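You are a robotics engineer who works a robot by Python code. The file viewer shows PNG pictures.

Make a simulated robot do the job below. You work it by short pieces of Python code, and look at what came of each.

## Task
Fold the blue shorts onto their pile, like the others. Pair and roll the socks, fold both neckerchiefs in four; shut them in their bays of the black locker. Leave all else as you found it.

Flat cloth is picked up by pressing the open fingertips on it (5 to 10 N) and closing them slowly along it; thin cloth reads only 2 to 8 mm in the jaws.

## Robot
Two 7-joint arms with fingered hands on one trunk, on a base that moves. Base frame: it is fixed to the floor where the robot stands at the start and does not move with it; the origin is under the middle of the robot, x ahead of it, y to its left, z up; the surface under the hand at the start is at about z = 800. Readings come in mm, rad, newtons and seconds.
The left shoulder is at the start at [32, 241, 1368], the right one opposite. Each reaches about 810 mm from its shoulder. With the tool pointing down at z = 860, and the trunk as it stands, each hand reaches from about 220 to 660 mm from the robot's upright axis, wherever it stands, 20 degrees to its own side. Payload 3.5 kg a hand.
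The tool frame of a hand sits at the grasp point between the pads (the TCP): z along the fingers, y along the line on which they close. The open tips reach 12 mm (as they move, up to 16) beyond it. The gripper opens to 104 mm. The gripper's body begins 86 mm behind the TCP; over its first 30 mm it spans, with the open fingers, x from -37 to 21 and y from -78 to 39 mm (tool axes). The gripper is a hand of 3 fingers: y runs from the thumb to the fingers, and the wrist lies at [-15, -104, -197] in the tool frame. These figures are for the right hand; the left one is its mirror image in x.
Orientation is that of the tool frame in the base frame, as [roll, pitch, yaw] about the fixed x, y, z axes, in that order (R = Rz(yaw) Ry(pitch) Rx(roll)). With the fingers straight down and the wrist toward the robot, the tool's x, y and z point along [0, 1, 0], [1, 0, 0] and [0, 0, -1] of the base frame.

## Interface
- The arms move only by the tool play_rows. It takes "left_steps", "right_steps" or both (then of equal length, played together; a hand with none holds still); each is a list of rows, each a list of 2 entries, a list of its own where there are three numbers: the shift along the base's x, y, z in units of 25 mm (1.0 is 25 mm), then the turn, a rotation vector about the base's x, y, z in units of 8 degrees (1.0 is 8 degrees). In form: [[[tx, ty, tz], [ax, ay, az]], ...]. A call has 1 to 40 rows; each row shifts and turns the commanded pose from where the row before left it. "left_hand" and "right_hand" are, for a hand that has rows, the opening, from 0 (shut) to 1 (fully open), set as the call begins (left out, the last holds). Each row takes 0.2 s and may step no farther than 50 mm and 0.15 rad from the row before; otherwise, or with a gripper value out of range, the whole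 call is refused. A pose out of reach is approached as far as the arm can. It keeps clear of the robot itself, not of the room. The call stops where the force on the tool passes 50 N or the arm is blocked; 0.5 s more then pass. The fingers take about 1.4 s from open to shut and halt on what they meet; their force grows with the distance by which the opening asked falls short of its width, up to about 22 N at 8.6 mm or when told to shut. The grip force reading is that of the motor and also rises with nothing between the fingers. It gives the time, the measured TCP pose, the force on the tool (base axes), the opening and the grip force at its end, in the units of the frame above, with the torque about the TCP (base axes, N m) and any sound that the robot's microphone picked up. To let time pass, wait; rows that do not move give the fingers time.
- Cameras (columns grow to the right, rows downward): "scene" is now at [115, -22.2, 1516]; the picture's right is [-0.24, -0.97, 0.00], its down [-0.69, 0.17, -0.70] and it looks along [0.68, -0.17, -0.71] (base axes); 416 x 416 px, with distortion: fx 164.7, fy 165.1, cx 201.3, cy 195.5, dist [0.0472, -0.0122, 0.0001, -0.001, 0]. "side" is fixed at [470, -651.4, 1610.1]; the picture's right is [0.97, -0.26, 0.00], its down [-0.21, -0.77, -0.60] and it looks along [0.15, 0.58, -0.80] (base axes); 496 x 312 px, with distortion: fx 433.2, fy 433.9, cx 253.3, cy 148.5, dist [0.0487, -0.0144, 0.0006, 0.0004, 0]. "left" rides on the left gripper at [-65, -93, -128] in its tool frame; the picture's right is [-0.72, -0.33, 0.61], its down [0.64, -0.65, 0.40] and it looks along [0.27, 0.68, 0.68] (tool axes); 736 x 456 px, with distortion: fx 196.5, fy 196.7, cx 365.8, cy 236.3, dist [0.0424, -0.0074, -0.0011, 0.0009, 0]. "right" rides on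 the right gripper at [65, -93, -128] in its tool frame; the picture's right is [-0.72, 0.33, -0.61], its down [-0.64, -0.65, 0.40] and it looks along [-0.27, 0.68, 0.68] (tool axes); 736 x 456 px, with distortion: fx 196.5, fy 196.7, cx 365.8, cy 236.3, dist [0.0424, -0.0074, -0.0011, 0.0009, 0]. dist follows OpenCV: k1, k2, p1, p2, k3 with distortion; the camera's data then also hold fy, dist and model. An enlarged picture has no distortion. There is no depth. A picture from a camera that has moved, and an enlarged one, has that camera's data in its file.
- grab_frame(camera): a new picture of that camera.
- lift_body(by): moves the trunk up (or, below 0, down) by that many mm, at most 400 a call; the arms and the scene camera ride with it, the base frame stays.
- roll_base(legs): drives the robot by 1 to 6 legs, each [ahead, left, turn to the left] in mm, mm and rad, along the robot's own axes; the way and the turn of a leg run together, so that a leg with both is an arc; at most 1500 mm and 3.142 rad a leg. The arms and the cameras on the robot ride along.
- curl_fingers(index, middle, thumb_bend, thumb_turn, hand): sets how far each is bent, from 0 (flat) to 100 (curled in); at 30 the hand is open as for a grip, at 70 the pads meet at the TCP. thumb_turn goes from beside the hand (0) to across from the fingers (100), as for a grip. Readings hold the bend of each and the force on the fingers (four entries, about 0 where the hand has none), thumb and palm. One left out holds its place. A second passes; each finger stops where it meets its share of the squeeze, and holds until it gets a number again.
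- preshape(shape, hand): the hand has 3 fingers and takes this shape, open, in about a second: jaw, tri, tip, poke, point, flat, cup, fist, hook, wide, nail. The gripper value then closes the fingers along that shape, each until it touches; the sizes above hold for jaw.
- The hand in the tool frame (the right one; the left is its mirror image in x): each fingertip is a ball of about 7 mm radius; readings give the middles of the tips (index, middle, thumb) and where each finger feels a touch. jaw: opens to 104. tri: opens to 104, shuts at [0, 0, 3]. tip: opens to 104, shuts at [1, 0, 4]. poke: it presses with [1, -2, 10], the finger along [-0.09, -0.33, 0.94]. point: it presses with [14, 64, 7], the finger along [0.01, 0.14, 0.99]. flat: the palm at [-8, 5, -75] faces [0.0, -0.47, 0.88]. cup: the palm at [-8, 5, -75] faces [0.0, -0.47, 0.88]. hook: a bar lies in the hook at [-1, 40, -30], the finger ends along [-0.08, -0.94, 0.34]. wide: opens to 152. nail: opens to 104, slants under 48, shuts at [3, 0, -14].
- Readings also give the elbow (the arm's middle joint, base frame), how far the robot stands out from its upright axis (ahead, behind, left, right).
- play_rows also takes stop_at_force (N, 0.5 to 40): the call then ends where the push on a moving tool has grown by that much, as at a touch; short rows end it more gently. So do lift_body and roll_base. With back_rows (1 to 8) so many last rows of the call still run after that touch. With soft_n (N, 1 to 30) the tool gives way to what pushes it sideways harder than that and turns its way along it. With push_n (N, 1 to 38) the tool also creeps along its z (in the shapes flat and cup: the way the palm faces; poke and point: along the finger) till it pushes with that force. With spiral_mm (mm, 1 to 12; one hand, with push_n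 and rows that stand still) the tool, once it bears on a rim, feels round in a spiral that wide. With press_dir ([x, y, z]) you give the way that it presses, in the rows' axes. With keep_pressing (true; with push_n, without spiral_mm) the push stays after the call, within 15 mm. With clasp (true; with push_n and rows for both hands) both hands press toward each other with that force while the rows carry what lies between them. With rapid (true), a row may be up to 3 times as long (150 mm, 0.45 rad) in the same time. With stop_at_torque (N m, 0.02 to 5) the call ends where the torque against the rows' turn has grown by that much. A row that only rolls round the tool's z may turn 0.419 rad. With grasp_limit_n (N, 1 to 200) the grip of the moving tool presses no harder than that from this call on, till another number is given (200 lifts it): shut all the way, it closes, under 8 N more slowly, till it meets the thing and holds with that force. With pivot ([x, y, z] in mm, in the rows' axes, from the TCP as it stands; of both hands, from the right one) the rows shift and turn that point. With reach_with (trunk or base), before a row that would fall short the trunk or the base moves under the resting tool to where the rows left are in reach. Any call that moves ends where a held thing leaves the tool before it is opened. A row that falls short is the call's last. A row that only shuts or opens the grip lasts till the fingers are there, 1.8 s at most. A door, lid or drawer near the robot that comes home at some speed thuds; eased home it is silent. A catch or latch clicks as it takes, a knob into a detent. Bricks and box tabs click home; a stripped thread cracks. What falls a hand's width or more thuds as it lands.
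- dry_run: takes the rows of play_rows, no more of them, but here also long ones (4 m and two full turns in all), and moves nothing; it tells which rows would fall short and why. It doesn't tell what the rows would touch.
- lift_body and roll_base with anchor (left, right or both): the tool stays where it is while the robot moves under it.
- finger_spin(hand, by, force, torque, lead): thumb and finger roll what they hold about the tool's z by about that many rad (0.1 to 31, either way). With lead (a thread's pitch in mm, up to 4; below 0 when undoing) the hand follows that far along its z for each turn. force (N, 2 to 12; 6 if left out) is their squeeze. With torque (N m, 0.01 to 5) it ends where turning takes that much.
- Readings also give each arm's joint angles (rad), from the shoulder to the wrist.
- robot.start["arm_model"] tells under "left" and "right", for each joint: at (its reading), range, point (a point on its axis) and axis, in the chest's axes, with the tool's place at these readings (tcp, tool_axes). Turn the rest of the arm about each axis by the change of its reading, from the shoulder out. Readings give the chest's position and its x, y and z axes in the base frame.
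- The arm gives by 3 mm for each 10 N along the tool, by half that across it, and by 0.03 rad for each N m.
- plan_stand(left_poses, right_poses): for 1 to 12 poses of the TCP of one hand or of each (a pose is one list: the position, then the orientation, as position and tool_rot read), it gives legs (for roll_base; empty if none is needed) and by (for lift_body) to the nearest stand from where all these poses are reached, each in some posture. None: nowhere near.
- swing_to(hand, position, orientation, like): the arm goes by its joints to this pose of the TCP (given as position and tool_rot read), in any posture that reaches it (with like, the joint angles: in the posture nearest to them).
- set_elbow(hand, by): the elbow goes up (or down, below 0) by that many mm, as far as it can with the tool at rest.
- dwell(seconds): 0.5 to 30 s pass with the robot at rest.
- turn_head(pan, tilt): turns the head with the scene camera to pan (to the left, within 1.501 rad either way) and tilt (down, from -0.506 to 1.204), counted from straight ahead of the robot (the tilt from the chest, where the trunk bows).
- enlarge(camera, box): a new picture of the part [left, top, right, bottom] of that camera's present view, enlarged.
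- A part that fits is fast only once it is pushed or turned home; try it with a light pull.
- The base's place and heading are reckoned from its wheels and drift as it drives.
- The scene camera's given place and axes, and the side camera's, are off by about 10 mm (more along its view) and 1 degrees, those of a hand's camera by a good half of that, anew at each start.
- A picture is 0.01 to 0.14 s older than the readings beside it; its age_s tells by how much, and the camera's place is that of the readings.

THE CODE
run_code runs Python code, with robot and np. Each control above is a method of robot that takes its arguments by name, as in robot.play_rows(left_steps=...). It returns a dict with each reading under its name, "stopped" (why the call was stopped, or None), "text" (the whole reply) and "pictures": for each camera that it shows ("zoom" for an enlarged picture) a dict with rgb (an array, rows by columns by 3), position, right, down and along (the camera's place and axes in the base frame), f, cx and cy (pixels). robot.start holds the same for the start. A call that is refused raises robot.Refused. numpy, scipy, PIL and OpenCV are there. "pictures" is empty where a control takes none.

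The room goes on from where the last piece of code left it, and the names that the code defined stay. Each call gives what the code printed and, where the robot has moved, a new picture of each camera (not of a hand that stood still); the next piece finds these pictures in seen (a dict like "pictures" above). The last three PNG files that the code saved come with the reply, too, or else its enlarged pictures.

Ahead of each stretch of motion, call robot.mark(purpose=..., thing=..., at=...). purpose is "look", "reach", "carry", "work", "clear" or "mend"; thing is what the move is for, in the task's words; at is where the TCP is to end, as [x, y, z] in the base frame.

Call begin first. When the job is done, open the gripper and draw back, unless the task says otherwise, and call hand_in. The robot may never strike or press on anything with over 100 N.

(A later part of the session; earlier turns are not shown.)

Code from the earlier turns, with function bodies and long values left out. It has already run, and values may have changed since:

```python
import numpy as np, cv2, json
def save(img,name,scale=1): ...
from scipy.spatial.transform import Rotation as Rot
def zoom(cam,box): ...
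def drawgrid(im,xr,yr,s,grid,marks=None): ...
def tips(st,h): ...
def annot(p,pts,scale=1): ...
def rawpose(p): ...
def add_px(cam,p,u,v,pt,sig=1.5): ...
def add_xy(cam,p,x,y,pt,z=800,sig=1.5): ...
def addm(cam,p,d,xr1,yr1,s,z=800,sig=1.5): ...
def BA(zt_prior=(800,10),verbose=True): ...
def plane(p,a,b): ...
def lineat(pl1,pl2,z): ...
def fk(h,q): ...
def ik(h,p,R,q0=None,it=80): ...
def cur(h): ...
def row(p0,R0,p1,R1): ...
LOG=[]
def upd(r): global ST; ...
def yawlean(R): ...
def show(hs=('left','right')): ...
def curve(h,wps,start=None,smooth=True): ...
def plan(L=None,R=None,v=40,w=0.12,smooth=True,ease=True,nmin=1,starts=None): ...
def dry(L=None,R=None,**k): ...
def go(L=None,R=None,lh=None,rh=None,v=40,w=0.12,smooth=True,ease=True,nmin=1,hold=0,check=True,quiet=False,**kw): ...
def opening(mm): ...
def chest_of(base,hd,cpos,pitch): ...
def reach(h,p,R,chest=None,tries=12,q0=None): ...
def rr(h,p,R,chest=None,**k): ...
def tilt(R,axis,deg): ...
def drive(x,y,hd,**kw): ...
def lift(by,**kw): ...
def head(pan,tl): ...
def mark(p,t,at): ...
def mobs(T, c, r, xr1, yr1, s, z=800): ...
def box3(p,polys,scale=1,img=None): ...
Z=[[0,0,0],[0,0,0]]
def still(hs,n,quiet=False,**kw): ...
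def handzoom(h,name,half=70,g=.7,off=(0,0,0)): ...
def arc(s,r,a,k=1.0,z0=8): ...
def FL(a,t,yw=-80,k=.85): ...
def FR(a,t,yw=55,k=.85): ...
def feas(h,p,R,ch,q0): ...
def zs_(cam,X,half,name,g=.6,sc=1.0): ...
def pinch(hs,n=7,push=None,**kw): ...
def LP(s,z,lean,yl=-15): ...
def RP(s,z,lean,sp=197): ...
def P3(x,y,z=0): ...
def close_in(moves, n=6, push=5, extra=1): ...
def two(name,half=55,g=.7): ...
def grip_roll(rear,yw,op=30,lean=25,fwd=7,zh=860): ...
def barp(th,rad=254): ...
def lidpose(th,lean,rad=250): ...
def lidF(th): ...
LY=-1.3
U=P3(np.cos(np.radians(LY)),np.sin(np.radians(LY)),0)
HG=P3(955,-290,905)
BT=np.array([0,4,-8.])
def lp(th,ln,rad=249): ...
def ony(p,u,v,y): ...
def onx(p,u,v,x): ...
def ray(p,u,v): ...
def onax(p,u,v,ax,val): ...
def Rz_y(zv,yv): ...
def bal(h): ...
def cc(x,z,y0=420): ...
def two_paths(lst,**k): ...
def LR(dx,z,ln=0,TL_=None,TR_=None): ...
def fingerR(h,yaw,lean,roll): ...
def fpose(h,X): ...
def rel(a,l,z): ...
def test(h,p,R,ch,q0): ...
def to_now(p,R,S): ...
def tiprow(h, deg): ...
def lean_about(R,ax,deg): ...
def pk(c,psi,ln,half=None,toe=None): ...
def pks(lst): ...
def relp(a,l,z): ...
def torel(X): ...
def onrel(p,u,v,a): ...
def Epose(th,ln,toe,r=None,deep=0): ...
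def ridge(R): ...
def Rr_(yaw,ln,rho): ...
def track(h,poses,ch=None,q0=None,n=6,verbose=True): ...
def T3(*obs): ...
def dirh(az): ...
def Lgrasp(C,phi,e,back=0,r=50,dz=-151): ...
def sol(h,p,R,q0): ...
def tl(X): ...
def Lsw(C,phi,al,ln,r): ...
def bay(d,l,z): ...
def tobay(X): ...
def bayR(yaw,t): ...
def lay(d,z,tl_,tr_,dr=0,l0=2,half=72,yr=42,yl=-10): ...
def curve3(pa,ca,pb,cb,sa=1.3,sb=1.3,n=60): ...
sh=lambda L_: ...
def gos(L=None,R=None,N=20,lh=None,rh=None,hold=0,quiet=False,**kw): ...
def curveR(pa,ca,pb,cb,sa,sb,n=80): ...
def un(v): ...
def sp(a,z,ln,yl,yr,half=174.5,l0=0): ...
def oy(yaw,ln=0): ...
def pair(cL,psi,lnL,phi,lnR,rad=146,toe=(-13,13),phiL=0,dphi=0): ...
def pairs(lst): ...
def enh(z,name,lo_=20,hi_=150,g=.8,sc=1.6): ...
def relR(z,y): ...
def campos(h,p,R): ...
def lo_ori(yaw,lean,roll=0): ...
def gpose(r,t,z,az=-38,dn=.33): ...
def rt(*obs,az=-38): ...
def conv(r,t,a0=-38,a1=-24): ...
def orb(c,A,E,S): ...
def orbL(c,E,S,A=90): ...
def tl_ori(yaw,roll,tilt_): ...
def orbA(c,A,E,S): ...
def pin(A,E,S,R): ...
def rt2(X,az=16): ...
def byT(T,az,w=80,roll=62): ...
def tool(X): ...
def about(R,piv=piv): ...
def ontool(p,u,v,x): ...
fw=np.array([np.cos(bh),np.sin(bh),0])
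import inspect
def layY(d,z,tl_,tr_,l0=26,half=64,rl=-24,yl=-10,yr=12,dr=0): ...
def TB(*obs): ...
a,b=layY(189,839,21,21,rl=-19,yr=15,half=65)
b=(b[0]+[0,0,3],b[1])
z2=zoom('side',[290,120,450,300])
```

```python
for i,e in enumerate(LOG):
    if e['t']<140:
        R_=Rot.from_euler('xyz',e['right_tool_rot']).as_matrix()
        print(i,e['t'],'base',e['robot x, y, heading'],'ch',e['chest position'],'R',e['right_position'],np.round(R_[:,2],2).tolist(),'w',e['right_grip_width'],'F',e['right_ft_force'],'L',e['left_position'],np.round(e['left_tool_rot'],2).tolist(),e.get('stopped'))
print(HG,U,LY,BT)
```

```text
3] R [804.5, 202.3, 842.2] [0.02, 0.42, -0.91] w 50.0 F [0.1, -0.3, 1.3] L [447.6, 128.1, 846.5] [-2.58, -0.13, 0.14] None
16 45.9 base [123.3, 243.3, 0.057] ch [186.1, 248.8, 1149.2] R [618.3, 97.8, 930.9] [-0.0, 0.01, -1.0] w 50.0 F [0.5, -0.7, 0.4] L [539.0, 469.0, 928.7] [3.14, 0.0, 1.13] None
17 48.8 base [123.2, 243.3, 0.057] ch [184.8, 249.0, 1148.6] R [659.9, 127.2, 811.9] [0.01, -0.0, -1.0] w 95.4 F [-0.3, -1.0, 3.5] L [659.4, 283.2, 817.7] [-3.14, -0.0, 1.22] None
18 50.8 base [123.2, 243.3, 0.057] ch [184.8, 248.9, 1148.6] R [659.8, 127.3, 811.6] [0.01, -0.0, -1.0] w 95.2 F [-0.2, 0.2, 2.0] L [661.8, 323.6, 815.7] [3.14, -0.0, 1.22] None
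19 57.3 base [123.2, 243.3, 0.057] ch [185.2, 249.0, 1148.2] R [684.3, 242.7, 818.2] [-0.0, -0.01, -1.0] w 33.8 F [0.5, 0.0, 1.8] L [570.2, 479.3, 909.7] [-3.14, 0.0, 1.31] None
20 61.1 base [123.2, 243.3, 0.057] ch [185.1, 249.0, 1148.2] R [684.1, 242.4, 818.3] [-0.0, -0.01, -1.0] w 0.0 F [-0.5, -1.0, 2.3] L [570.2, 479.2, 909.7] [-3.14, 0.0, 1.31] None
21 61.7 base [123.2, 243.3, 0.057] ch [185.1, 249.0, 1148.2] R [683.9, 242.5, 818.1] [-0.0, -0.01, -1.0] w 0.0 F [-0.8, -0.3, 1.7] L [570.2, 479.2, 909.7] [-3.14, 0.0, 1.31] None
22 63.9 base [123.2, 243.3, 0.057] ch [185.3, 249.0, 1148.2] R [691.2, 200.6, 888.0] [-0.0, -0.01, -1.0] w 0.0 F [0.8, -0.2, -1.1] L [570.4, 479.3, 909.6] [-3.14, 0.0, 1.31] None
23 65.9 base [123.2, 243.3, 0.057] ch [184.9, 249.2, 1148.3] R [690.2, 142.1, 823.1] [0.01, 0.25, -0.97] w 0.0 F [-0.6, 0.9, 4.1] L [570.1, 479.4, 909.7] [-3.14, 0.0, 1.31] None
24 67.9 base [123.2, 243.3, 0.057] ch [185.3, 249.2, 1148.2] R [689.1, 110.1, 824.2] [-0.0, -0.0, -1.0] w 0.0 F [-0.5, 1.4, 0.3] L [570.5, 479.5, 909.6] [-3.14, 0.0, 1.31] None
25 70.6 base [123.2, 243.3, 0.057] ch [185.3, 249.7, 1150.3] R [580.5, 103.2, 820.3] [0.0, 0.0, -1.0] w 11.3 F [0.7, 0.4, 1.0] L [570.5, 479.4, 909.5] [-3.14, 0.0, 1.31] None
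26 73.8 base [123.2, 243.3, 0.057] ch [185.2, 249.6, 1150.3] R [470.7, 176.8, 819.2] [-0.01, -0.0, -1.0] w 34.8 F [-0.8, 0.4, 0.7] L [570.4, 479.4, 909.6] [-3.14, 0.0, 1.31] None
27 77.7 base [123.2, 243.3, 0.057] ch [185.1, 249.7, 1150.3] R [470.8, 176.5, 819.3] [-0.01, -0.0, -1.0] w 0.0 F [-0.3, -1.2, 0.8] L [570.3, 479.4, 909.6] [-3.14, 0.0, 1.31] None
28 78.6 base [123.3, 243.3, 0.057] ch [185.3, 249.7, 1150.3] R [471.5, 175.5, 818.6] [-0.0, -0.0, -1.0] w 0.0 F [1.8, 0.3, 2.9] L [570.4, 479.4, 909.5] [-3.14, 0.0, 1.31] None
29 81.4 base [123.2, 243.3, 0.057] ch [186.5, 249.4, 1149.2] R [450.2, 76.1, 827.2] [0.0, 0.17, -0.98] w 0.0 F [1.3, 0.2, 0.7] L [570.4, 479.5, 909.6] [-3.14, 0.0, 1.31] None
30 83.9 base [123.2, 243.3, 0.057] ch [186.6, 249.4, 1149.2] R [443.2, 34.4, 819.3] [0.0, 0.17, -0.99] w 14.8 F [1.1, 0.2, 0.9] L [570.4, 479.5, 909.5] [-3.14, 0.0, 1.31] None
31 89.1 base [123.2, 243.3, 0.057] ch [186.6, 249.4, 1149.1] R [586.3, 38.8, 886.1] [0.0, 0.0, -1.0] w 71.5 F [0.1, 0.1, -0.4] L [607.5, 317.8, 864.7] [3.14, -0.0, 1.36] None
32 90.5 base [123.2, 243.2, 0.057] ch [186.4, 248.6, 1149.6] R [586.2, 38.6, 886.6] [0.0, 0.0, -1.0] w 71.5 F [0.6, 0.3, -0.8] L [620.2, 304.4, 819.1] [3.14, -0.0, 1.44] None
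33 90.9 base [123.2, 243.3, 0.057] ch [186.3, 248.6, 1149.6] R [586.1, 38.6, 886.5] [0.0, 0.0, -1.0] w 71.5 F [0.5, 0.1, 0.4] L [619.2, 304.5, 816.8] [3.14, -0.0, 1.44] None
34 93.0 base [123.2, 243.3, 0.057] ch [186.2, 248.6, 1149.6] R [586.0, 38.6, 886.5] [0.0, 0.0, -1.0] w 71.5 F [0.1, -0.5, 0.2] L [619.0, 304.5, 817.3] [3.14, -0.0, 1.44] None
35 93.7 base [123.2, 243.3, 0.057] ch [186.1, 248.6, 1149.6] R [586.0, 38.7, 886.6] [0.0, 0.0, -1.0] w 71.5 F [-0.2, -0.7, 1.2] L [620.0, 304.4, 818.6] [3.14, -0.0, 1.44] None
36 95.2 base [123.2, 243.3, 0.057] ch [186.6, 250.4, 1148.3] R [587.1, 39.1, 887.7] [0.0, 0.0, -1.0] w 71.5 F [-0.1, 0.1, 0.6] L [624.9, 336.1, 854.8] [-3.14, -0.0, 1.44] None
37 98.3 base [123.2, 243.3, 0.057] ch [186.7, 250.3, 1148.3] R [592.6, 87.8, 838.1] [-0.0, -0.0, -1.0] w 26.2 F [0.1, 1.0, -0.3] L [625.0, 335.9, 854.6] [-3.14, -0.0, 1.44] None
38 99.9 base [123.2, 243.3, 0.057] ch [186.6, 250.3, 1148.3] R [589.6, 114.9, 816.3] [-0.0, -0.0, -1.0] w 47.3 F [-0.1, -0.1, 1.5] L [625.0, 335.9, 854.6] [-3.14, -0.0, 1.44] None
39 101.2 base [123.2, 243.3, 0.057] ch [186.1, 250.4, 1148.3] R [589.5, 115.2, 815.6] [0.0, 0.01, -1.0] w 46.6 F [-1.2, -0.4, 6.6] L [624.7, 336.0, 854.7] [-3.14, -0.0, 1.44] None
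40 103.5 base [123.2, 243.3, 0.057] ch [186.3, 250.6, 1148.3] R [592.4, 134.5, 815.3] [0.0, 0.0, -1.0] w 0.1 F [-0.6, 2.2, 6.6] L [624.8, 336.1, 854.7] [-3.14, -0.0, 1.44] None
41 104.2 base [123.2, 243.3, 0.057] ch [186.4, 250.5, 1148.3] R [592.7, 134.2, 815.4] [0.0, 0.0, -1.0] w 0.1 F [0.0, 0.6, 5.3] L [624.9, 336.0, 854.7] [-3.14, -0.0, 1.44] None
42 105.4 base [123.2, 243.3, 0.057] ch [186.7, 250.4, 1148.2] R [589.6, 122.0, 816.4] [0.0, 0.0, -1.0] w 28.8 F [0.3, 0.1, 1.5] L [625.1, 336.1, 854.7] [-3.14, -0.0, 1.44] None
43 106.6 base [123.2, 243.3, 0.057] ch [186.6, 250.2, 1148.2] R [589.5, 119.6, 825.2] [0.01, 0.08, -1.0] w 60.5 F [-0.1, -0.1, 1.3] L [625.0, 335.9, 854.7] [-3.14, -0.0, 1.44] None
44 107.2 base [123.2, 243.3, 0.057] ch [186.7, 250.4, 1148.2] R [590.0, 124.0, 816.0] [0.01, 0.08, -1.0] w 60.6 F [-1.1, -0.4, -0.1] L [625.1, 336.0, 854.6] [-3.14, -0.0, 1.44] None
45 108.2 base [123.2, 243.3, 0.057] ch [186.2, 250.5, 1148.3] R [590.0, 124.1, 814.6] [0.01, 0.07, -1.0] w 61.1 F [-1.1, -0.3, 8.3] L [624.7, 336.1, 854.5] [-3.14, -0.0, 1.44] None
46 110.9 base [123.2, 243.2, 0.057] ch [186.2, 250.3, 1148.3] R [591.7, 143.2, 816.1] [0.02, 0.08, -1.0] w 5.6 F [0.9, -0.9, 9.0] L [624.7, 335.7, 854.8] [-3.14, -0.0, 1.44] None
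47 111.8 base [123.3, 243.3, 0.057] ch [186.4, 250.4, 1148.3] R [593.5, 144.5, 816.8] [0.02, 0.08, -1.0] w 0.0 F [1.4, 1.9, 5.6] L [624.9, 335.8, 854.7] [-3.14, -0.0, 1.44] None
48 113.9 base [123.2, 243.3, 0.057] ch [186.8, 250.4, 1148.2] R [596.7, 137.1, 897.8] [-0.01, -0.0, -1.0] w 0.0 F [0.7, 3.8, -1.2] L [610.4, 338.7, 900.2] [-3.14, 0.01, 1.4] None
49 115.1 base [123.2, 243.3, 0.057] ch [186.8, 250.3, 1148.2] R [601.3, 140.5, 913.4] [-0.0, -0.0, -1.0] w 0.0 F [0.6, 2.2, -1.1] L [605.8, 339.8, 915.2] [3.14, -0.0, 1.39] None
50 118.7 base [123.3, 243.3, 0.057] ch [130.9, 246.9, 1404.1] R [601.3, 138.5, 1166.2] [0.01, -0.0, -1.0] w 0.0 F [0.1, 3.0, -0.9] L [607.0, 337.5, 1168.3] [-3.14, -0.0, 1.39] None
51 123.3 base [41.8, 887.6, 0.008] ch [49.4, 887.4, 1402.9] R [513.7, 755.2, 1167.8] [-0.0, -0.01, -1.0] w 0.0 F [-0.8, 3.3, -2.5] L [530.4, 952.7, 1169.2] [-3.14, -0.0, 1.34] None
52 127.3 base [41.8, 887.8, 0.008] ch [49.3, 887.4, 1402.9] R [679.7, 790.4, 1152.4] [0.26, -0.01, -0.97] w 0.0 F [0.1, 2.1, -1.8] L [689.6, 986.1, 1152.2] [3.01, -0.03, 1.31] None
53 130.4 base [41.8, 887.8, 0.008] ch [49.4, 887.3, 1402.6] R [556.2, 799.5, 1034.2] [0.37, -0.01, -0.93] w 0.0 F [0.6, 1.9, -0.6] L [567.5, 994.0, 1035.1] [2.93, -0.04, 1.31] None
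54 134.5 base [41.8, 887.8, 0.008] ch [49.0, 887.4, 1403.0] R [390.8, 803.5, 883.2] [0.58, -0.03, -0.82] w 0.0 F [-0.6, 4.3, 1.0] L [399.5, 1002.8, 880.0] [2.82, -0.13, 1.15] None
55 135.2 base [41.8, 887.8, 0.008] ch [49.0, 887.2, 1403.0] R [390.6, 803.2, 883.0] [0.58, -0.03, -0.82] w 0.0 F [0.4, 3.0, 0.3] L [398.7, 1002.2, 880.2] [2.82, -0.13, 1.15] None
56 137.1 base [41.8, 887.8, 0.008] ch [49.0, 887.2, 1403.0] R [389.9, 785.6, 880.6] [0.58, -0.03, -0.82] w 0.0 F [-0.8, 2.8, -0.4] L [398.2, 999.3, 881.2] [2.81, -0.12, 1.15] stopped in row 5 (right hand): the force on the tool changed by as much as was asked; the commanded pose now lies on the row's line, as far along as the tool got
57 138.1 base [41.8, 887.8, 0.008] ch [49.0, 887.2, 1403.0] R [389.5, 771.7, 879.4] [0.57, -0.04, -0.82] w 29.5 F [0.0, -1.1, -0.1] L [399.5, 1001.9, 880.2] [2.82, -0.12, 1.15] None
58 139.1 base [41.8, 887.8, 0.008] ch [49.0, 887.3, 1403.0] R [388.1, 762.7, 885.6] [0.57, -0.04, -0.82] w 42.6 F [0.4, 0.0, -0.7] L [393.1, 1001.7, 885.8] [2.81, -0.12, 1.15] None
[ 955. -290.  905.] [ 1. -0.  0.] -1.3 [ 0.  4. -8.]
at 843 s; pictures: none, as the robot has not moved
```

```python
idx=[i for i,e in enumerate(LOG) if e['robot x, y, heading'][1]<-100 and e['t']<400]
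print(idx)
for i in range(idx[0]-1,min(idx[0]+24,len(LOG))):
    e=LOG[i]
    R_=Rot.from_euler('xyz',e['right_tool_rot']).as_matrix()
    print(i,e['t'],'base',e['robot x, y, heading'],'ch',e['chest position'],'R',e['right_position'],'z',np.round(R_[:,2],2).tolist(),'y',np.round(R_[:,1],2).tolist(),e['right_shape'],'w',e['right_grip_width'],'F',e['right_ft_force'],'T',e['right_ft_torque'],'q',np.round(e['right_joint angles'],2).tolist(),'L',e['left_position'],np.round(e['left_tool_rot'],2).tolist(),(e.get('stopped') or '')[:40])
```

```text
[75, 76, 77, 78, 79, 80, 81, 82, 83, 84, 85, 86, 87, 88, 89, 90, 91, 92, 93, 94, 95, 96, 97, 98, 99, 100, 101, 102, 103, 104, 105, 106, 107, 108, 109, 110, 111, 112, 113, 114, 115, 116, 117, 118, 119, 120, 121, 122, 123, 124, 125, 126, 127, 128, 129, 130, 131, 132, 133, 134, 135, 136, 137, 138, 139, 140, 141, 142, 143, 144, 145, 146, 147, 148, 149, 150, 151, 152, 153]
74 169.6 base [41.8, 887.8, 0.008] ch [73.0, 886.8, 1254.6] R [449.3, 660.7, 938.3] z [-0.0, 0.0, -1.0] y [0.94, 0.35, -0.0] jaw w 42.6 F [-0.1, -0.4, -0.5] T [-0.01, -0.01, 0.03] q [0.28, 0.85, -0.39, 2.31, 0.65, -1.36, 0.46] L [466.9, 1108.2, 960.5] [-3.14, 0.0, 1.22] 
75 175.4 base [54.9, -211.2, -0.028] ch [89.3, -212.1, 1254.4] R [456.7, -450.5, 938.8] z [-0.0, 0.0, -1.0] y [0.95, 0.32, -0.0] jaw w 42.6 F [0.2, 0.5, 0.5] T [-0.02, 0.02, 0.0] q [0.28, 0.85, -0.39, 2.31, 0.65, -1.36, 0.46] L [489.5, -3.0, 957.9] [-3.14, 0.0, 1.19] 
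76 178.1 base [54.9, -211.5, -0.028] ch [89.9, -212.5, 1254.0] R [481.2, -405.5, 818.1] z [0.03, 0.03, -1.0] y [0.75, 0.66, 0.04] jaw w 33.7 F [0.0, 0.6, 0.2] T [-0.03, 0.01, -0.03] q [0.3, 0.72, -0.62, 1.88, 0.77, -0.91, -0.1] L [600.1, -92.9, 818.0] [3.1, 0.0, 0.16] 
77 179.3 base [54.8, -211.5, -0.028] ch [87.1, -212.7, 1253.5] R [480.4, -404.8, 814.0] z [0.03, 0.03, -1.0] y [0.75, 0.66, 0.04] jaw w 33.8 F [-1.1, -0.2, 6.8] T [-0.1, 0.16, 0.01] q [0.3, 0.72, -0.62, 1.86, 0.77, -0.9, -0.11] L [599.7, -92.2, 813.6] [3.1, -0.0, 0.16] 
78 181.0 base [54.9, -211.5, -0.028] ch [87.5, -212.9, 1253.4] R [489.8, -400.0, 813.0] z [0.04, 0.03, -1.0] y [0.75, 0.66, 0.05] jaw w 0.2 F [1.1, 0.6, 6.2] T [-0.01, -0.05, -0.01] q [0.33, 0.69, -0.64, 1.84, 0.76, -0.91, -0.11] L [601.9, -104.4, 813.3] [3.09, -0.0, 0.16] 
79 181.9 base [54.9, -211.5, -0.028] ch [88.8, -213.1, 1252.1] R [489.4, -399.8, 813.3] z [0.04, 0.03, -1.0] y [0.75, 0.65, 0.05] jaw w 0.2 F [1.6, 0.9, 3.7] T [-0.01, 0.02, 0.01] q [0.33, 0.69, -0.64, 1.84, 0.76, -0.91, -0.11] L [602.0, -103.8, 814.6] [3.1, -0.0, 0.16] 
80 183.9 base [54.9, -211.5, -0.028] ch [89.2, -213.1, 1252.1] R [513.6, -392.5, 881.5] z [0.03, 0.03, -1.0] y [0.75, 0.66, 0.04] jaw w 0.2 F [0.4, 0.4, 0.1] T [0.0, -0.03, 0.0] q [0.47, 0.69, -0.61, 1.92, 0.82, -1.1, -0.04] L [617.8, -112.0, 880.7] [3.1, 0.0, 0.16] 
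81 191.0 base [54.9, -211.5, -0.028] ch [88.3, -212.1, 1254.3] R [351.4, -374.7, 822.5] z [0.03, 0.03, -1.0] y [0.69, 0.72, 0.04] jaw w 0.2 F [-0.3, -0.4, -0.4] T [0.01, -0.02, -0.03] q [-0.03, 0.85, -0.64, 2.26, 0.48, -0.9, 0.1] L [445.4, -73.7, 820.8] [3.1, -0.0, 0.2] 
82 192.5 base [54.9, -211.5, -0.028] ch [88.3, -212.2, 1254.3] R [341.6, -383.7, 818.2] z [0.03, 0.02, -1.0] y [0.7, 0.72, 0.03] jaw w 39.2 F [0.2, 0.4, 0.4] T [-0.03, 0.0, 0.0] q [-0.07, 0.89, -0.62, 2.27, 0.49, -0.85, 0.1] L [441.5, -59.2, 821.4] [3.1, 0.0, 0.21] 
83 193.9 base [54.9, -211.5, -0.028] ch [88.4, -212.2, 1254.3] R [342.1, -385.3, 832.8] z [0.03, 0.02, -1.0] y [0.7, 0.72, 0.03] jaw w 39.2 F [0.1, 0.5, -0.2] T [0.0, 0.0, 0.01] q [-0.07, 0.91, -0.61, 2.32, 0.51, -0.88, 0.12] L [453.7, -2.6, 881.7] [3.1, 0.0, 0.21] 
84 194.8 base [54.9, -211.5, -0.028] ch [88.3, -212.2, 1254.3] R [346.2, -381.6, 815.8] z [0.05, 0.06, -1.0] y [0.69, 0.72, 0.08] jaw w 38.3 F [0.3, -0.5, 0.5] T [-0.01, -0.05, -0.02] q [-0.08, 0.89, -0.63, 2.25, 0.5, -0.78, 0.08] L [453.7, -2.9, 881.8] [3.11, -0.0, 0.21] 
85 195.6 base [54.9, -211.5, -0.028] ch [88.0, -212.0, 1254.4] R [346.6, -381.3, 814.7] z [0.05, 0.05, -1.0] y [0.69, 0.72, 0.07] jaw w 38.2 F [-1.5, -1.2, 7.6] T [-0.12, 0.18, 0.04] q [-0.08, 0.89, -0.63, 2.24, 0.5, -0.78, 0.08] L [453.5, -2.7, 881.7] [3.11, -0.0, 0.21] 
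86 197.5 base [54.9, -211.5, -0.028] ch [88.2, -211.9, 1254.3] R [356.1, -371.5, 814.1] z [0.06, 0.06, -1.0] y [0.69, 0.72, 0.08] jaw w 0.0 F [0.9, 1.0, 6.1] T [0.01, -0.02, 0.0] q [-0.04, 0.85, -0.65, 2.22, 0.49, -0.8, 0.07] L [453.6, -2.6, 881.6] [3.11, -0.0, 0.21] 
87 198.2 base [54.9, -211.5, -0.028] ch [88.1, -212.1, 1254.3] R [356.3, -372.2, 815.5] z [0.05, 0.05, -1.0] y [0.69, 0.72, 0.08] jaw w 0.0 F [-0.1, -1.2, 4.6] T [-0.03, -0.04, -0.02] q [-0.04, 0.85, -0.64, 2.23, 0.49, -0.81, 0.07] L [453.5, -2.8, 881.8] [3.11, -0.0, 0.21] 
88 202.2 base [54.9, -211.5, -0.028] ch [88.1, -212.2, 1254.4] R [404.9, -317.2, 827.8] z [-0.54, -0.55, -0.64] y [0.45, 0.46, -0.77] jaw w 0.0 F [0.8, -0.8, -1.0] T [-0.02, 0.02, 0.0] q [0.83, 0.21, -1.14, 1.47, 0.8, -1.86, 0.23] L [453.7, -2.8, 881.9] [3.11, -0.0, 0.21] 
89 204.0 base [54.9, -211.5, -0.028] ch [88.3, -212.3, 1254.4] R [432.8, -295.1, 830.1] z [-0.26, -0.27, -0.93] y [0.64, 0.67, -0.38] jaw w 15.1 F [-0.5, -0.5, -0.3] T [0.0, 0.0, 0.03] q [0.7, 0.4, -1.05, 1.8, 0.66, -1.5, 0.24] L [453.6, -2.9, 881.7] [3.11, -0.0, 0.21] 
90 206.0 base [54.9, -211.5, -0.028] ch [88.2, -212.3, 1254.4] R [382.9, -341.9, 858.9] z [0.22, 0.23, -0.95] y [0.66, 0.68, 0.32] jaw w 35.8 F [-0.2, -0.2, 0.0] T [0.01, 0.01, -0.01] q [0.09, 0.95, -0.81, 2.26, 0.3, -0.55, 0.35] L [453.6, -2.9, 881.7] [3.1, 0.0, 0.21] 
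91 207.3 base [54.9, -211.5, -0.028] ch [88.3, -212.2, 1254.4] R [379.2, -348.3, 820.8] z [0.18, 0.19, -0.97] y [0.67, 0.69, 0.26] jaw w 25.7 F [-0.3, -0.4, 0.3] T [-0.02, -0.03, 0.0] q [0.09, 0.92, -0.85, 2.17, 0.31, -0.52, 0.32] L [453.7, -2.8, 881.7] [3.11, -0.0, 0.21] 
92 208.4 base [54.9, -211.5, -0.028] ch [88.2, -212.2, 1254.4] R [378.2, -348.4, 818.5] z [0.18, 0.19, -0.97] y [0.67, 0.69, 0.26] jaw w 26.8 F [-0.5, -0.3, 2.2] T [0.03, -0.02, 0.02] q [0.09, 0.92, -0.86, 2.15, 0.31, -0.52, 0.32] L [453.6, -2.8, 881.7] [3.11, -0.0, 0.21] 
93 209.9 base [54.9, -211.5, -0.028] ch [88.1, -212.1, 1254.4] R [382.8, -343.9, 818.0] z [0.18, 0.19, -0.97] y [0.67, 0.69, 0.26] jaw w 0.3 F [0.0, 0.3, 5.0] T [0.01, -0.06, 0.01] q [0.11, 0.9, -0.86, 2.14, 0.31, -0.53, 0.31] L [453.6, -2.8, 881.7] [3.11, -0.0, 0.21] 
94 210.6 base [54.9, -211.5, -0.028] ch [88.1, -212.1, 1254.4] R [382.5, -342.8, 817.6] z [0.18, 0.18, -0.97] y [0.67, 0.69, 0.26] jaw w 0.3 F [-1.8, -0.4, 3.5] T [-0.03, -0.03, 0.01] q [0.11, 0.9, -0.86, 2.14, 0.31, -0.53, 0.31] L [453.5, -2.8, 881.7] [3.11, -0.0, 0.21] 
95 212.9 base [54.9, -211.5, -0.028] ch [88.5, -212.1, 1254.4] R [412.1, -315.0, 863.6] z [-0.33, -0.33, -0.88] y [0.61, 0.64, -0.47] jaw w 0.3 F [0.2, -0.6, 0.6] T [0.0, 0.02, 0.0] q [0.74, 0.43, -1.04, 1.9, 0.75, -1.68, 0.3] L [453.8, -2.8, 881.7] [3.11, -0.0, 0.21] 
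96 214.6 base [54.9, -211.5, -0.028] ch [88.8, -213.2, 1255.7] R [436.4, -285.2, 838.9] z [-0.53, -0.56, -0.64] y [0.45, 0.46, -0.77] jaw w 0.3 F [0.1, 0.4, 0.2] T [0.04, 0.01, -0.01] q [0.99, 0.1, -1.27, 1.25, 0.92, -1.77, 0.23] L [453.8, -2.8, 881.8] [3.11, -0.0, 0.21] 
97 216.2 base [54.9, -211.5, -0.028] ch [88.9, -213.1, 1255.6] R [454.6, -270.2, 836.5] z [-0.35, -0.36, -0.87] y [0.6, 0.63, -0.5] jaw w 14.1 F [0.6, 0.0, 0.8] T [-0.01, -0.02, 0.0] q [0.91, 0.27, -1.2, 1.56, 0.82, -1.53, 0.28] L [453.7, -2.8, 881.7] [3.11, -0.0, 0.21] 
98 218.5 base [54.9, -211.5, -0.028] ch [89.0, -213.1, 1255.6] R [419.8, -316.4, 872.2] z [0.14, 0.22, -0.97] y [0.52, 0.82, 0.26] jaw w 35.0 F [0.1, 1.1, 0.4] T [0.0, -0.05, 0.0] q [0.55, 0.93, -1.1, 2.13, 0.74, -0.58, 0.09] L [453.7, -2.7, 881.6] [3.11, -0.0, 0.21]
at 843 s; pictures: none, as the robot has not moved
```

```python
idx=[i for i,e in enumerate(LOG) if e['robot x, y, heading'][1]<-100 and e['robot x, y, heading'][2]>0.2]
print(idx)
for i in range(idx[0]-2,idx[-1]+3):
    e=LOG[i]
    R_=Rot.from_euler('xyz',e['right_tool_rot']).as_matrix()
    print(i,e['t'],'base',e['robot x, y, heading'],'ch',e['chest position'],'R',e['right_position'],'z',np.round(R_[:,2],2).tolist(),'y',np.round(R_[:,1],2).tolist(),e['right_shape'],'w',e['right_grip_width'],'F',e['right_ft_force'],'ff',e['right_finger forces'],'q',np.round(e['right_joint angles'],2).tolist(),'L',e['left_position'],np.round(e['left_tool_rot'],2).tolist(),(e.get('stopped') or '')[:40])
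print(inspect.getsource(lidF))
```

```text
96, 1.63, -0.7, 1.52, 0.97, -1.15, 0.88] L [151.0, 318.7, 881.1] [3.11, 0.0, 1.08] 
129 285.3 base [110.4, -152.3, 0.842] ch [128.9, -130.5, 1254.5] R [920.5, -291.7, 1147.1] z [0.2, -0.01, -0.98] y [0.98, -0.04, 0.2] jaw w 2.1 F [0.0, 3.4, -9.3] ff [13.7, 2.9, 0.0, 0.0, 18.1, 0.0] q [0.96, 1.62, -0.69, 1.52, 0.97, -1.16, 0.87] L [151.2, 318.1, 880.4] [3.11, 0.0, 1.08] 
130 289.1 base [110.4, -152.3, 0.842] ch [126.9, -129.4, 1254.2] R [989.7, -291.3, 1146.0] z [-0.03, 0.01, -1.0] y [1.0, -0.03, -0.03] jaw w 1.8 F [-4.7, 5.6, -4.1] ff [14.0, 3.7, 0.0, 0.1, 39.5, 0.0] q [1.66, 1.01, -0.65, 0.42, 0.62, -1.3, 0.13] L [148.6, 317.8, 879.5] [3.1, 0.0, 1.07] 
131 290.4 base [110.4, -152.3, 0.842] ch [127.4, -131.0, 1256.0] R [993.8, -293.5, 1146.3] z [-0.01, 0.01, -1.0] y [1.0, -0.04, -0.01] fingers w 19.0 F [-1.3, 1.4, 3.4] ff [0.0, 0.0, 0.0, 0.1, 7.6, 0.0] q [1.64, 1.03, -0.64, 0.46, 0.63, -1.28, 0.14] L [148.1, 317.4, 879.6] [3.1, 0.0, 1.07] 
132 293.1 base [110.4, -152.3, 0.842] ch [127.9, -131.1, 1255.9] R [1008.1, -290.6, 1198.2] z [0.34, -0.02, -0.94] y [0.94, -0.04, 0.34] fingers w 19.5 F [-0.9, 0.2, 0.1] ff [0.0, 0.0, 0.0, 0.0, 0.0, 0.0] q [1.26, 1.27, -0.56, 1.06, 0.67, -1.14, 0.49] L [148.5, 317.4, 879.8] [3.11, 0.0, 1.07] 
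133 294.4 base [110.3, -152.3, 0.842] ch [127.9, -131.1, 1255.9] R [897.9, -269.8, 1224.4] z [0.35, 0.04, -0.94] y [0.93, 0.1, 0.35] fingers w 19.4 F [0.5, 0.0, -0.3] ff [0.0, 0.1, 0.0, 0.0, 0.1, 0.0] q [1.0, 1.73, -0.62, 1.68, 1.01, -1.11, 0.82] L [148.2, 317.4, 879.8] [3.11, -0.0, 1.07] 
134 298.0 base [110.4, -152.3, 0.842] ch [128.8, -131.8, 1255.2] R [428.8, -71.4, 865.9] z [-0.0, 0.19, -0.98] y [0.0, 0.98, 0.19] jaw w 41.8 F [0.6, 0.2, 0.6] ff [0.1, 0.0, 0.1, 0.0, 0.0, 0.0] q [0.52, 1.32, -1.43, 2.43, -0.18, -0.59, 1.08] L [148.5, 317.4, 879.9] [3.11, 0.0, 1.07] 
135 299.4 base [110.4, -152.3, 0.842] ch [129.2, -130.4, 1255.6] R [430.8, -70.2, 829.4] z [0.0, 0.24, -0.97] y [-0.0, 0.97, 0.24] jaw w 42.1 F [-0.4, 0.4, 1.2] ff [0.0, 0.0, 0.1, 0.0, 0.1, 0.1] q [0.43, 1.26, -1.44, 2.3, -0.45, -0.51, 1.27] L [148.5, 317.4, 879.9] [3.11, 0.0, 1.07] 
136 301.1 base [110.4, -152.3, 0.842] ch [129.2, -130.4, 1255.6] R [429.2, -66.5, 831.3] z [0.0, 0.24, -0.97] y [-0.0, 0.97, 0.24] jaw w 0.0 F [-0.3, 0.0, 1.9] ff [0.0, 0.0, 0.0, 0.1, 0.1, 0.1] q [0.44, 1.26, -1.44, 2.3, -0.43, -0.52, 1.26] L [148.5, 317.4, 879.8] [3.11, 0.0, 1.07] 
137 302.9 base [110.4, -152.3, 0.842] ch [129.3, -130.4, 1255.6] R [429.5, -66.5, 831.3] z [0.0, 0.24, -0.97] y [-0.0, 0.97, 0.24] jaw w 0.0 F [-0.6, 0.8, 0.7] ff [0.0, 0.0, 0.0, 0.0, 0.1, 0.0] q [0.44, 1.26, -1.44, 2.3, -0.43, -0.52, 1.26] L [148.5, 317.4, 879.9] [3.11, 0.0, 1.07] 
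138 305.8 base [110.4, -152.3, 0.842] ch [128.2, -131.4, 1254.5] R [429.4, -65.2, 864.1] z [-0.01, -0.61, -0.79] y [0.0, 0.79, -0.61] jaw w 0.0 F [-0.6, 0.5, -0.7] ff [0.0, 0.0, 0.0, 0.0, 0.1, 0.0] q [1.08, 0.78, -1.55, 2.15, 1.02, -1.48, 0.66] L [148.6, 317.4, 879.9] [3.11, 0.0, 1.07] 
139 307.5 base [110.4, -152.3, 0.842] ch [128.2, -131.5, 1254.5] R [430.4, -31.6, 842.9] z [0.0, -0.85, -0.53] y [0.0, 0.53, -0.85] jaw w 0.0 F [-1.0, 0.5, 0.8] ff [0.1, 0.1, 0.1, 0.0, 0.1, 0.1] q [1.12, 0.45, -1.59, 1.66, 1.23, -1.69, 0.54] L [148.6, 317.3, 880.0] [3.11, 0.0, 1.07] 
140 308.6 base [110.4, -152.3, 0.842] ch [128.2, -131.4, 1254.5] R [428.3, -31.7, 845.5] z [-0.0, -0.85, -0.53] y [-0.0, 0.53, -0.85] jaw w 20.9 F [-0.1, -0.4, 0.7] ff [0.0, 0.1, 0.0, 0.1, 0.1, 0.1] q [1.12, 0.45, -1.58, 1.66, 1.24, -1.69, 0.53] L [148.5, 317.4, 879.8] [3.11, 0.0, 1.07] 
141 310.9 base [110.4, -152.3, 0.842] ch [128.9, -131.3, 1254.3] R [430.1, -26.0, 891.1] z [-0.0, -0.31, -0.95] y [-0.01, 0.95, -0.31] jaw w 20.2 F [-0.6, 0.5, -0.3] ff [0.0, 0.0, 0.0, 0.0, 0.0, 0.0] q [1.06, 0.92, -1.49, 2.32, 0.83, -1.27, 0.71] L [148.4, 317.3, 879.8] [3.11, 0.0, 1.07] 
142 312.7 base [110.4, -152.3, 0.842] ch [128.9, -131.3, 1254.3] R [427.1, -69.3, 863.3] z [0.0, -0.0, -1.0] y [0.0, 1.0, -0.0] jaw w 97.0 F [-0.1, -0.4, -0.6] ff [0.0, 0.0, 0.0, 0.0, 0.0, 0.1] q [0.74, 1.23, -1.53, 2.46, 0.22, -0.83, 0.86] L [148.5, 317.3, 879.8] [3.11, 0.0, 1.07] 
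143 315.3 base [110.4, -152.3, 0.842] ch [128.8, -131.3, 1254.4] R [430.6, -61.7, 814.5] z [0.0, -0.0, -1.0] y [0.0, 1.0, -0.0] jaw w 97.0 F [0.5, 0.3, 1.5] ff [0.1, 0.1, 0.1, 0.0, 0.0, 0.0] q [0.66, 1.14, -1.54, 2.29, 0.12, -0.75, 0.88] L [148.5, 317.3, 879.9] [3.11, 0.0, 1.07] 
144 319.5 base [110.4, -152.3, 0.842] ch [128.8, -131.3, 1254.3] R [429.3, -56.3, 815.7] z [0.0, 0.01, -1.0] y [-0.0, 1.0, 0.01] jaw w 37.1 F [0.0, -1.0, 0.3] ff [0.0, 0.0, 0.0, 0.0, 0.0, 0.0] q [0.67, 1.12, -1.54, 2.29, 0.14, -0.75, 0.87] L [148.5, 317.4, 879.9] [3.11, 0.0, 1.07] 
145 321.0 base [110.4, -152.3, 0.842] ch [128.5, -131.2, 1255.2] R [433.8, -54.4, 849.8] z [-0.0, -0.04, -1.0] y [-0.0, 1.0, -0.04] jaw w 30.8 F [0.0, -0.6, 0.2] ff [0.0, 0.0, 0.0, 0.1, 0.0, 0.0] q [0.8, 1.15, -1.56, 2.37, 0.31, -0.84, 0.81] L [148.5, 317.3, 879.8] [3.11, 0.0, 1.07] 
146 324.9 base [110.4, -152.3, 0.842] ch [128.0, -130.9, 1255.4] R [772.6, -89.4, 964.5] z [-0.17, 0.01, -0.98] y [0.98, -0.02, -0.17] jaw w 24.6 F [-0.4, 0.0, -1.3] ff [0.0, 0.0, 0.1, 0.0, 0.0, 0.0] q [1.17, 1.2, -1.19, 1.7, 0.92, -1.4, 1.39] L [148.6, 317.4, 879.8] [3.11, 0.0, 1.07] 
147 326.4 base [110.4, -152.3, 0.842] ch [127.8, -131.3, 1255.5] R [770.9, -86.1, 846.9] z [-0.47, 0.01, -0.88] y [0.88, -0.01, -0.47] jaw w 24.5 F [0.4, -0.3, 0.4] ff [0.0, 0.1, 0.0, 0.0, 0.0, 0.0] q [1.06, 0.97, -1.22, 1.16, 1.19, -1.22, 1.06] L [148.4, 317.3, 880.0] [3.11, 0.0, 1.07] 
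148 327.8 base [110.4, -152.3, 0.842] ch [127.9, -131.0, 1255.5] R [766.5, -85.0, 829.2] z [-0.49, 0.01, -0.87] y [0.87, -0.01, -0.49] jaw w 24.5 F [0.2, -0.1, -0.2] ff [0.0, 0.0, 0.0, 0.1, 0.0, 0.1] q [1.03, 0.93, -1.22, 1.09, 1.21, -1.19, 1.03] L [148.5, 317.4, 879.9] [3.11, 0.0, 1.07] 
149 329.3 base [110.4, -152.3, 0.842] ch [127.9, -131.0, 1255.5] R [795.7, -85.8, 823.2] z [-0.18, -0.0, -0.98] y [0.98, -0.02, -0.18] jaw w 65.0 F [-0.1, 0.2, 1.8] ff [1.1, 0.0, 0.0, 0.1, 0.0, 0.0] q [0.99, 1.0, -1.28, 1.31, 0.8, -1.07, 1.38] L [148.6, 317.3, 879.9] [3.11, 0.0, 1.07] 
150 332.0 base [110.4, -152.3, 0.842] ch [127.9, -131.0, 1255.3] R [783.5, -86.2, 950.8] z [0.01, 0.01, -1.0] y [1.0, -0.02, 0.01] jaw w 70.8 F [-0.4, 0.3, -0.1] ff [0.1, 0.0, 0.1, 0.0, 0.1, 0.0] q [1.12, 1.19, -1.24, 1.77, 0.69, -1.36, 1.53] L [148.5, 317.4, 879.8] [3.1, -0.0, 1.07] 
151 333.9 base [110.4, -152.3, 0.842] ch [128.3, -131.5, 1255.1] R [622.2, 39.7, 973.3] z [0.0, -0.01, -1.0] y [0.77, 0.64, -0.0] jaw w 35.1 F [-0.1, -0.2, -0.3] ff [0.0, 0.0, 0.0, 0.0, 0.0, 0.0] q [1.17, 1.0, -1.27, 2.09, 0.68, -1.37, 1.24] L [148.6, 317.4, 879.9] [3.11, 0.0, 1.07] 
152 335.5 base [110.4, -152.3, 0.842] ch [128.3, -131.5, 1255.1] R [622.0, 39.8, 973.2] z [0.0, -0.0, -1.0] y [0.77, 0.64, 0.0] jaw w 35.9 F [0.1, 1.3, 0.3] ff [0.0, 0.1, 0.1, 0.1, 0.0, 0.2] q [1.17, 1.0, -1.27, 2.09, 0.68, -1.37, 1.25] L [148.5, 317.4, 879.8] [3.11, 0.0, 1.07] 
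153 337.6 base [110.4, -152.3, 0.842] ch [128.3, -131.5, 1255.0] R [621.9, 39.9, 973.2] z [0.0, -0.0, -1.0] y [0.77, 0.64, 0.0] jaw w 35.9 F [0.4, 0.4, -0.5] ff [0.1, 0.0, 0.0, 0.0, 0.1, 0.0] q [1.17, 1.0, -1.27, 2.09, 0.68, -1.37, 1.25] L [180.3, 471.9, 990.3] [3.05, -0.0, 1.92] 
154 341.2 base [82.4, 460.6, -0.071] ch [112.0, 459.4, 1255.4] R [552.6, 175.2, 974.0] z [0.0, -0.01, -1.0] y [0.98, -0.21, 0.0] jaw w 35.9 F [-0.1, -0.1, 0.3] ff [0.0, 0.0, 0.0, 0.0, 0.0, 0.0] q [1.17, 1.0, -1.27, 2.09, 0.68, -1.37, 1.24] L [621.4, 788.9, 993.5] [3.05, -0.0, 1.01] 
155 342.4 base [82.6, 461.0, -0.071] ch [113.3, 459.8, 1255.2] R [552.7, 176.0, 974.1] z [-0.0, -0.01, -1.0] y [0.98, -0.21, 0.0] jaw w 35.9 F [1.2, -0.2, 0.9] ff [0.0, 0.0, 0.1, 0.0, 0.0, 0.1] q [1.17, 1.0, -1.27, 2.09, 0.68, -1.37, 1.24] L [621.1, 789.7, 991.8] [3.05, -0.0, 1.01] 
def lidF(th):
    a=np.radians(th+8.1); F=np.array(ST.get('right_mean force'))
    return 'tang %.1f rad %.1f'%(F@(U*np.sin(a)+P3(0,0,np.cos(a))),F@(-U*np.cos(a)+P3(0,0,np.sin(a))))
at 843 s; pictures: none, as the robot has not moved
```

```python
for i in range(idx[0]-2,131):
    e=LOG[i]
    R_=Rot.from_euler('xyz',e['right_tool_rot']).as_matrix()
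    print(i,e['t'],'base',e['robot x, y, heading'],'ch',e['chest position'][2],'R',e['right_position'],'z',np.round(R_[:,2],2).tolist(),'w',e['right_grip_width'],'F',e['right_ft_force'],'ff',e['right_finger forces'],'q',np.round(e['right_joint angles'],2).tolist(),'L',e['left_position'],(e.get('stopped') or '')[:30])
for i in (130,131,132): print(LOG[i]['right_bend'],LOG[i]['right_fingertips'],LOG[i].get('right_touch'))
```

```text
114 249.1 base [54.9, -211.5, -0.028] ch 1255.2 R [443.5, -199.3, 829.6] z [0.02, 0.26, -0.97] w 12.3 F [-0.6, -0.9, 0.7] ff [0.1, 0.1, 0.1, 0.0, 0.0, 0.0] q [0.7, 0.45, -1.12, 1.61, 1.35, -0.79, -0.82] L [444.0, 61.4, 882.1] 
115 252.0 base [54.9, -211.5, -0.028] ch 1254.8 R [438.5, -152.7, 864.6] z [0.03, -0.58, -0.81] w 6.8 F [1.0, 0.2, 0.9] ff [0.0, 0.1, 0.0, 0.0, 0.0, 0.0] q [1.18, -0.16, -1.53, 1.2, 1.09, -1.49, -0.29] L [444.0, 61.4, 882.0] 
116 255.7 base [89.9, -169.8, 0.369] ch 1254.6 R [435.6, -147.8, 864.6] z [0.04, -0.58, -0.81] w 6.8 F [0.4, -0.3, 0.3] ff [0.0, 0.1, 0.0, 0.0, 0.0, 0.0] q [1.08, 0.46, -1.49, 1.92, 1.02, -1.56, 0.16] L [350.4, 230.9, 880.7] 
117 256.9 base [89.9, -169.8, 0.369] ch 1254.6 R [435.6, -147.4, 864.7] z [0.04, -0.58, -0.81] w 6.8 F [0.5, 0.4, 0.1] ff [0.0, 0.0, 0.0, 0.0, 0.0, 0.0] q [1.08, 0.46, -1.49, 1.92, 1.02, -1.56, 0.16] L [350.3, 231.1, 880.6] 
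118 258.5 base [89.9, -169.8, 0.369] ch 1254.6 R [431.1, -112.9, 842.8] z [0.08, -0.8, -0.59] w 6.8 F [0.0, 0.2, -0.5] ff [0.1, 0.1, 0.1, 0.1, 0.0, 0.0] q [1.11, 0.11, -1.6, 1.49, 1.05, -1.74, 0.11] L [350.3, 231.0, 880.8] 
119 259.8 base [89.9, -169.8, 0.369] ch 1255.2 R [431.2, -88.9, 831.2] z [0.09, -0.83, -0.56] w 6.8 F [0.3, 0.7, -0.7] ff [0.0, 0.1, 0.1, 0.0, 0.0, 0.0] q [1.1, -0.02, -1.61, 1.29, 1.05, -1.73, 0.05] L [350.2, 231.3, 880.6] 
120 261.1 base [89.9, -169.8, 0.369] ch 1255.2 R [430.3, -85.4, 835.1] z [0.08, -0.82, -0.56] w 22.1 F [-0.9, -0.3, 2.3] ff [0.0, 0.0, 0.0, 0.1, 0.0, 0.0] q [1.1, -0.02, -1.61, 1.29, 1.05, -1.74, 0.06] L [350.1, 231.1, 880.7] 
121 263.4 base [89.9, -169.8, 0.369] ch 1255.3 R [446.6, -46.3, 905.0] z [-0.02, -0.38, -0.93] w 20.4 F [0.0, 0.4, 0.3] ff [0.0, 0.0, 0.0, 0.1, 0.0, 0.0] q [1.1, 0.31, -1.35, 1.8, 1.01, -1.46, 0.22] L [350.2, 231.2, 880.5] 
122 267.5 base [89.9, -169.8, 0.369] ch 1255.1 R [660.8, -286.9, 1001.5] z [0.41, -0.03, -0.91] w 40.4 F [0.0, -0.2, 0.2] ff [0.1, 0.0, 0.0, 0.1, 0.0, 0.0] q [0.75, 1.04, -0.98, 2.3, 0.03, -1.58, 1.47] L [350.2, 231.2, 880.6] 
123 270.7 base [89.9, -169.8, 0.369] ch 1255.1 R [692.5, -286.4, 940.6] z [0.41, -0.03, -0.91] w 40.4 F [-0.2, -0.6, 1.0] ff [0.0, 0.1, 0.1, 0.0, 0.0, 0.1] q [0.68, 0.97, -1.02, 2.07, -0.08, -1.39, 1.5] L [350.3, 231.1, 880.6] 
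124 273.3 base [89.9, -169.8, 0.369] ch 1255.1 R [694.7, -287.1, 938.7] z [0.41, -0.03, -0.91] w 7.3 F [2.5, -1.1, -0.6] ff [13.2, 5.6, 0.1, 0.1, 16.7, 0.0] q [0.68, 0.97, -1.02, 2.06, -0.08, -1.39, 1.5] L [350.7, 231.0, 880.6] 
125 276.0 base [89.9, -169.8, 0.369] ch 1253.2 R [777.3, -290.8, 1089.7] z [0.29, -0.02, -0.96] w 7.1 F [5.5, -0.2, -11.8] ff [14.4, 6.0, 0.0, 0.0, 15.2, 0.1] q [1.12, 0.92, -0.86, 1.85, 0.46, -1.47, 1.08] L [352.5, 230.9, 881.4] 
126 278.3 base [89.9, -169.8, 0.369] ch 1253.3 R [890.4, -296.5, 1145.7] z [0.2, -0.01, -0.98] w 6.7 F [-0.3, 4.3, -15.0] ff [14.4, 4.2, 0.1, 0.1, 15.1, 0.0] q [1.44, 0.64, -0.84, 1.09, 0.58, -1.31, 0.65] L [352.5, 231.3, 881.1] 
127 279.8 base [89.9, -169.8, 0.369] ch 1253.7 R [919.5, -299.6, 1150.2] z [0.21, -0.01, -0.98] w 5.9 F [-1.8, 10.1, -11.5] ff [13.1, 2.9, 0.1, 0.1, 18.5, 0.0] q [1.52, 0.56, -0.84, 0.84, 0.57, -1.21, 0.55] L [351.4, 232.8, 881.0] 
128 283.9 base [110.4, -152.3, 0.842] ch 1255.9 R [921.2, -292.6, 1147.2] z [0.21, -0.01, -0.98] w 2.4 F [-0.6, 11.3, -14.3] ff [13.2, 3.2, 0.0, 0.1, 19.3, 0.0] q [0.96, 1.63, -0.7, 1.52, 0.97, -1.15, 0.88] L [151.0, 318.7, 881.1] 
129 285.3 base [110.4, -152.3, 0.842] ch 1254.5 R [920.5, -291.7, 1147.1] z [0.2, -0.01, -0.98] w 2.1 F [0.0, 3.4, -9.3] ff [13.7, 2.9, 0.0, 0.0, 18.1, 0.0] q [0.96, 1.62, -0.69, 1.52, 0.97, -1.16, 0.87] L [151.2, 318.1, 880.4] 
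130 289.1 base [110.4, -152.3, 0.842] ch 1254.2 R [989.7, -291.3, 1146.0] z [-0.03, 0.01, -1.0] w 1.8 F [-4.7, 5.6, -4.1] ff [14.0, 3.7, 0.0, 0.1, 39.5, 0.0] q [1.66, 1.01, -0.65, 0.42, 0.62, -1.3, 0.13] L [148.6, 317.8, 879.5] 
[70.0, 71.0, 70.0, 100.0] [[2.0, 8.2, 2.8], [-9.6, 7.1, 2.4], [2.7, -0.6, 2.6]] [[2.9, 6.6, -3.2], [-9.8, 7.3, -4.0], [3.0, 1.1, -5.8]]
[53.0, 51.0, 73.0, 100.0] [[0.3, 28.8, 2.4], [-10.8, 33.1, 1.3], [2.9, -4.3, 2.8]] [None, None, [3.7, -30.4, -40.3]]
[50.0, 50.0, 75.0, 100.0] [[6.5, 33.0, 3.9], [-11.8, 33.3, 4.0], [2.8, -1.2, 2.2]] None
at 843 s; pictures: none, as the robot has not moved
```

```python
(pl_,Rl_),(pr_,Rr_)=cur('left'),cur('right')
a1=(pl_+[0,0,22]+fw*4,Rl_); b1=(pr_+[0,0,22]+fw*4,Rr_)
a2=(pl_+[0,0,50]+fw*2,Rl_); b2=(pr_+[0,0,50]+fw*2,Rr_)
a3=(bay(160,130,975),tl_ori(-10,-12,28)); b3=(bay(165,-95,975),tl_ori(8,0,32))
mark('clear','yellow neckerchief',b3[0])
gos([a1,a2,a3],[b1,b2,b3],N=12)
z2=zoom('side',[290,120,450,300]);save(255*(z2['rgb']/255)**.6,'b.png',1.5)
```

```text
t 846.0 stopped: None base [101.0, -324.3, -0.055] chest [165.0, -329.6, 1148.4]
left [ 859.4 -244.7  973.7] yaw -14 z [0.41, -0.23, -0.88] F [0.5, -0.6, 0.1] w 33.1 gf 0.1 ff [0.0, 0.0, 0.0, 0.0, 0.0, 0.1] q [1.461, 0.478, -1.216, 1.246, 0.67, -0.682, 0.775]
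right [ 853.6 -468.5  976.7] yaw 6 z [0.52, -0.03, -0.85] F [0.2, 0.0, -0.4] w 33.7 gf 0.1 ff [0.0, 0.0, 0.0, 0.0, 0.0, 0.1] q [1.372, 0.326, -1.105, 1.272, 0.222, -0.922, 0.888]
["left joints allow a turn about the tool's z of: [0.175, -1.571]", "right joints allow a turn about the tool's z of: [1.396, -0.698]"]
at 846 s; pictures: scene, right, left, side, b.png
```

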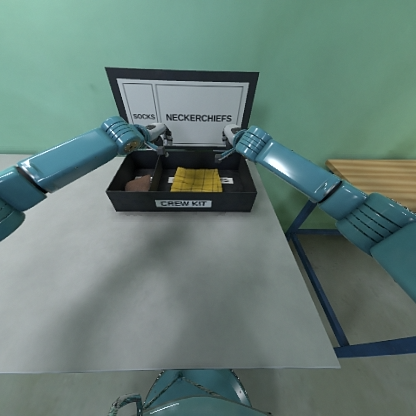

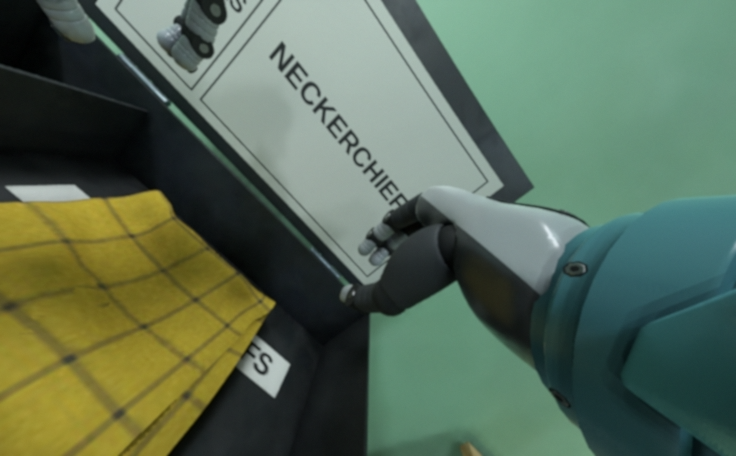

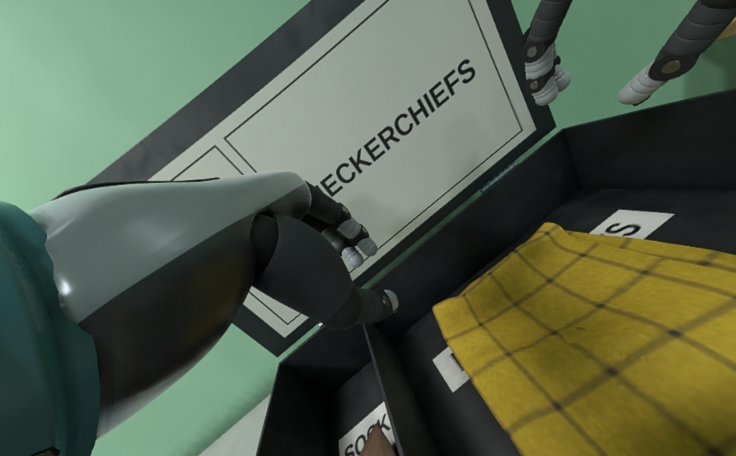

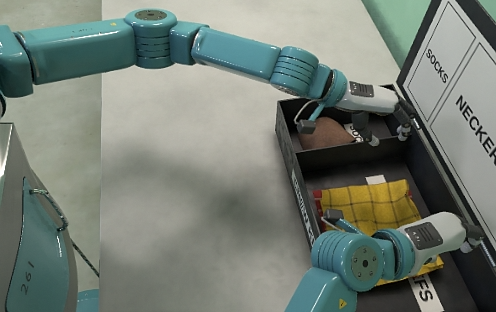

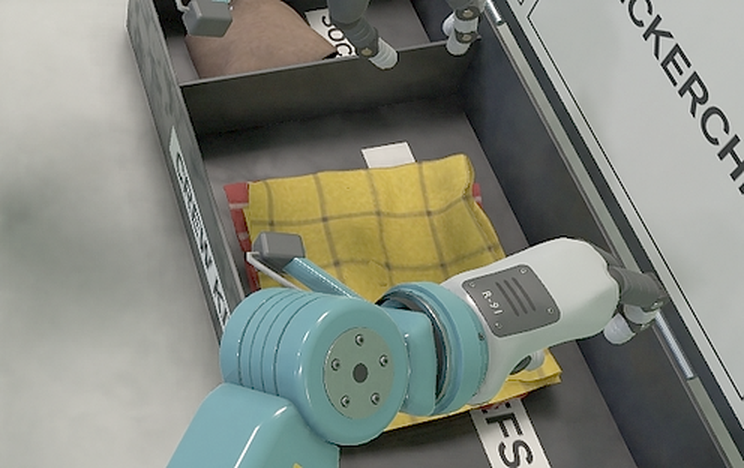

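```python
zs1=zoom('scene',[95,55,275,235]);save(255*(zs1['rgb']/255)**.6,'a.png',2)
zr1=zoom('right',[440,120,600,220]);save(255*(zr1['rgb']/255)**.6,'b.png',1)
zl1=zoom('left',[440,90,620,202]);save(255*(zl1['rgb']/255)**.5,'c.png',1)
print(zs1['rgb'].shape,zr1['rgb'].shape,zl1['rgb'].shape)
```

```text
(416, 416, 3) (454, 736, 3) (454, 736, 3)
at 846 s; pictures: a.png, b.png, c.png
```

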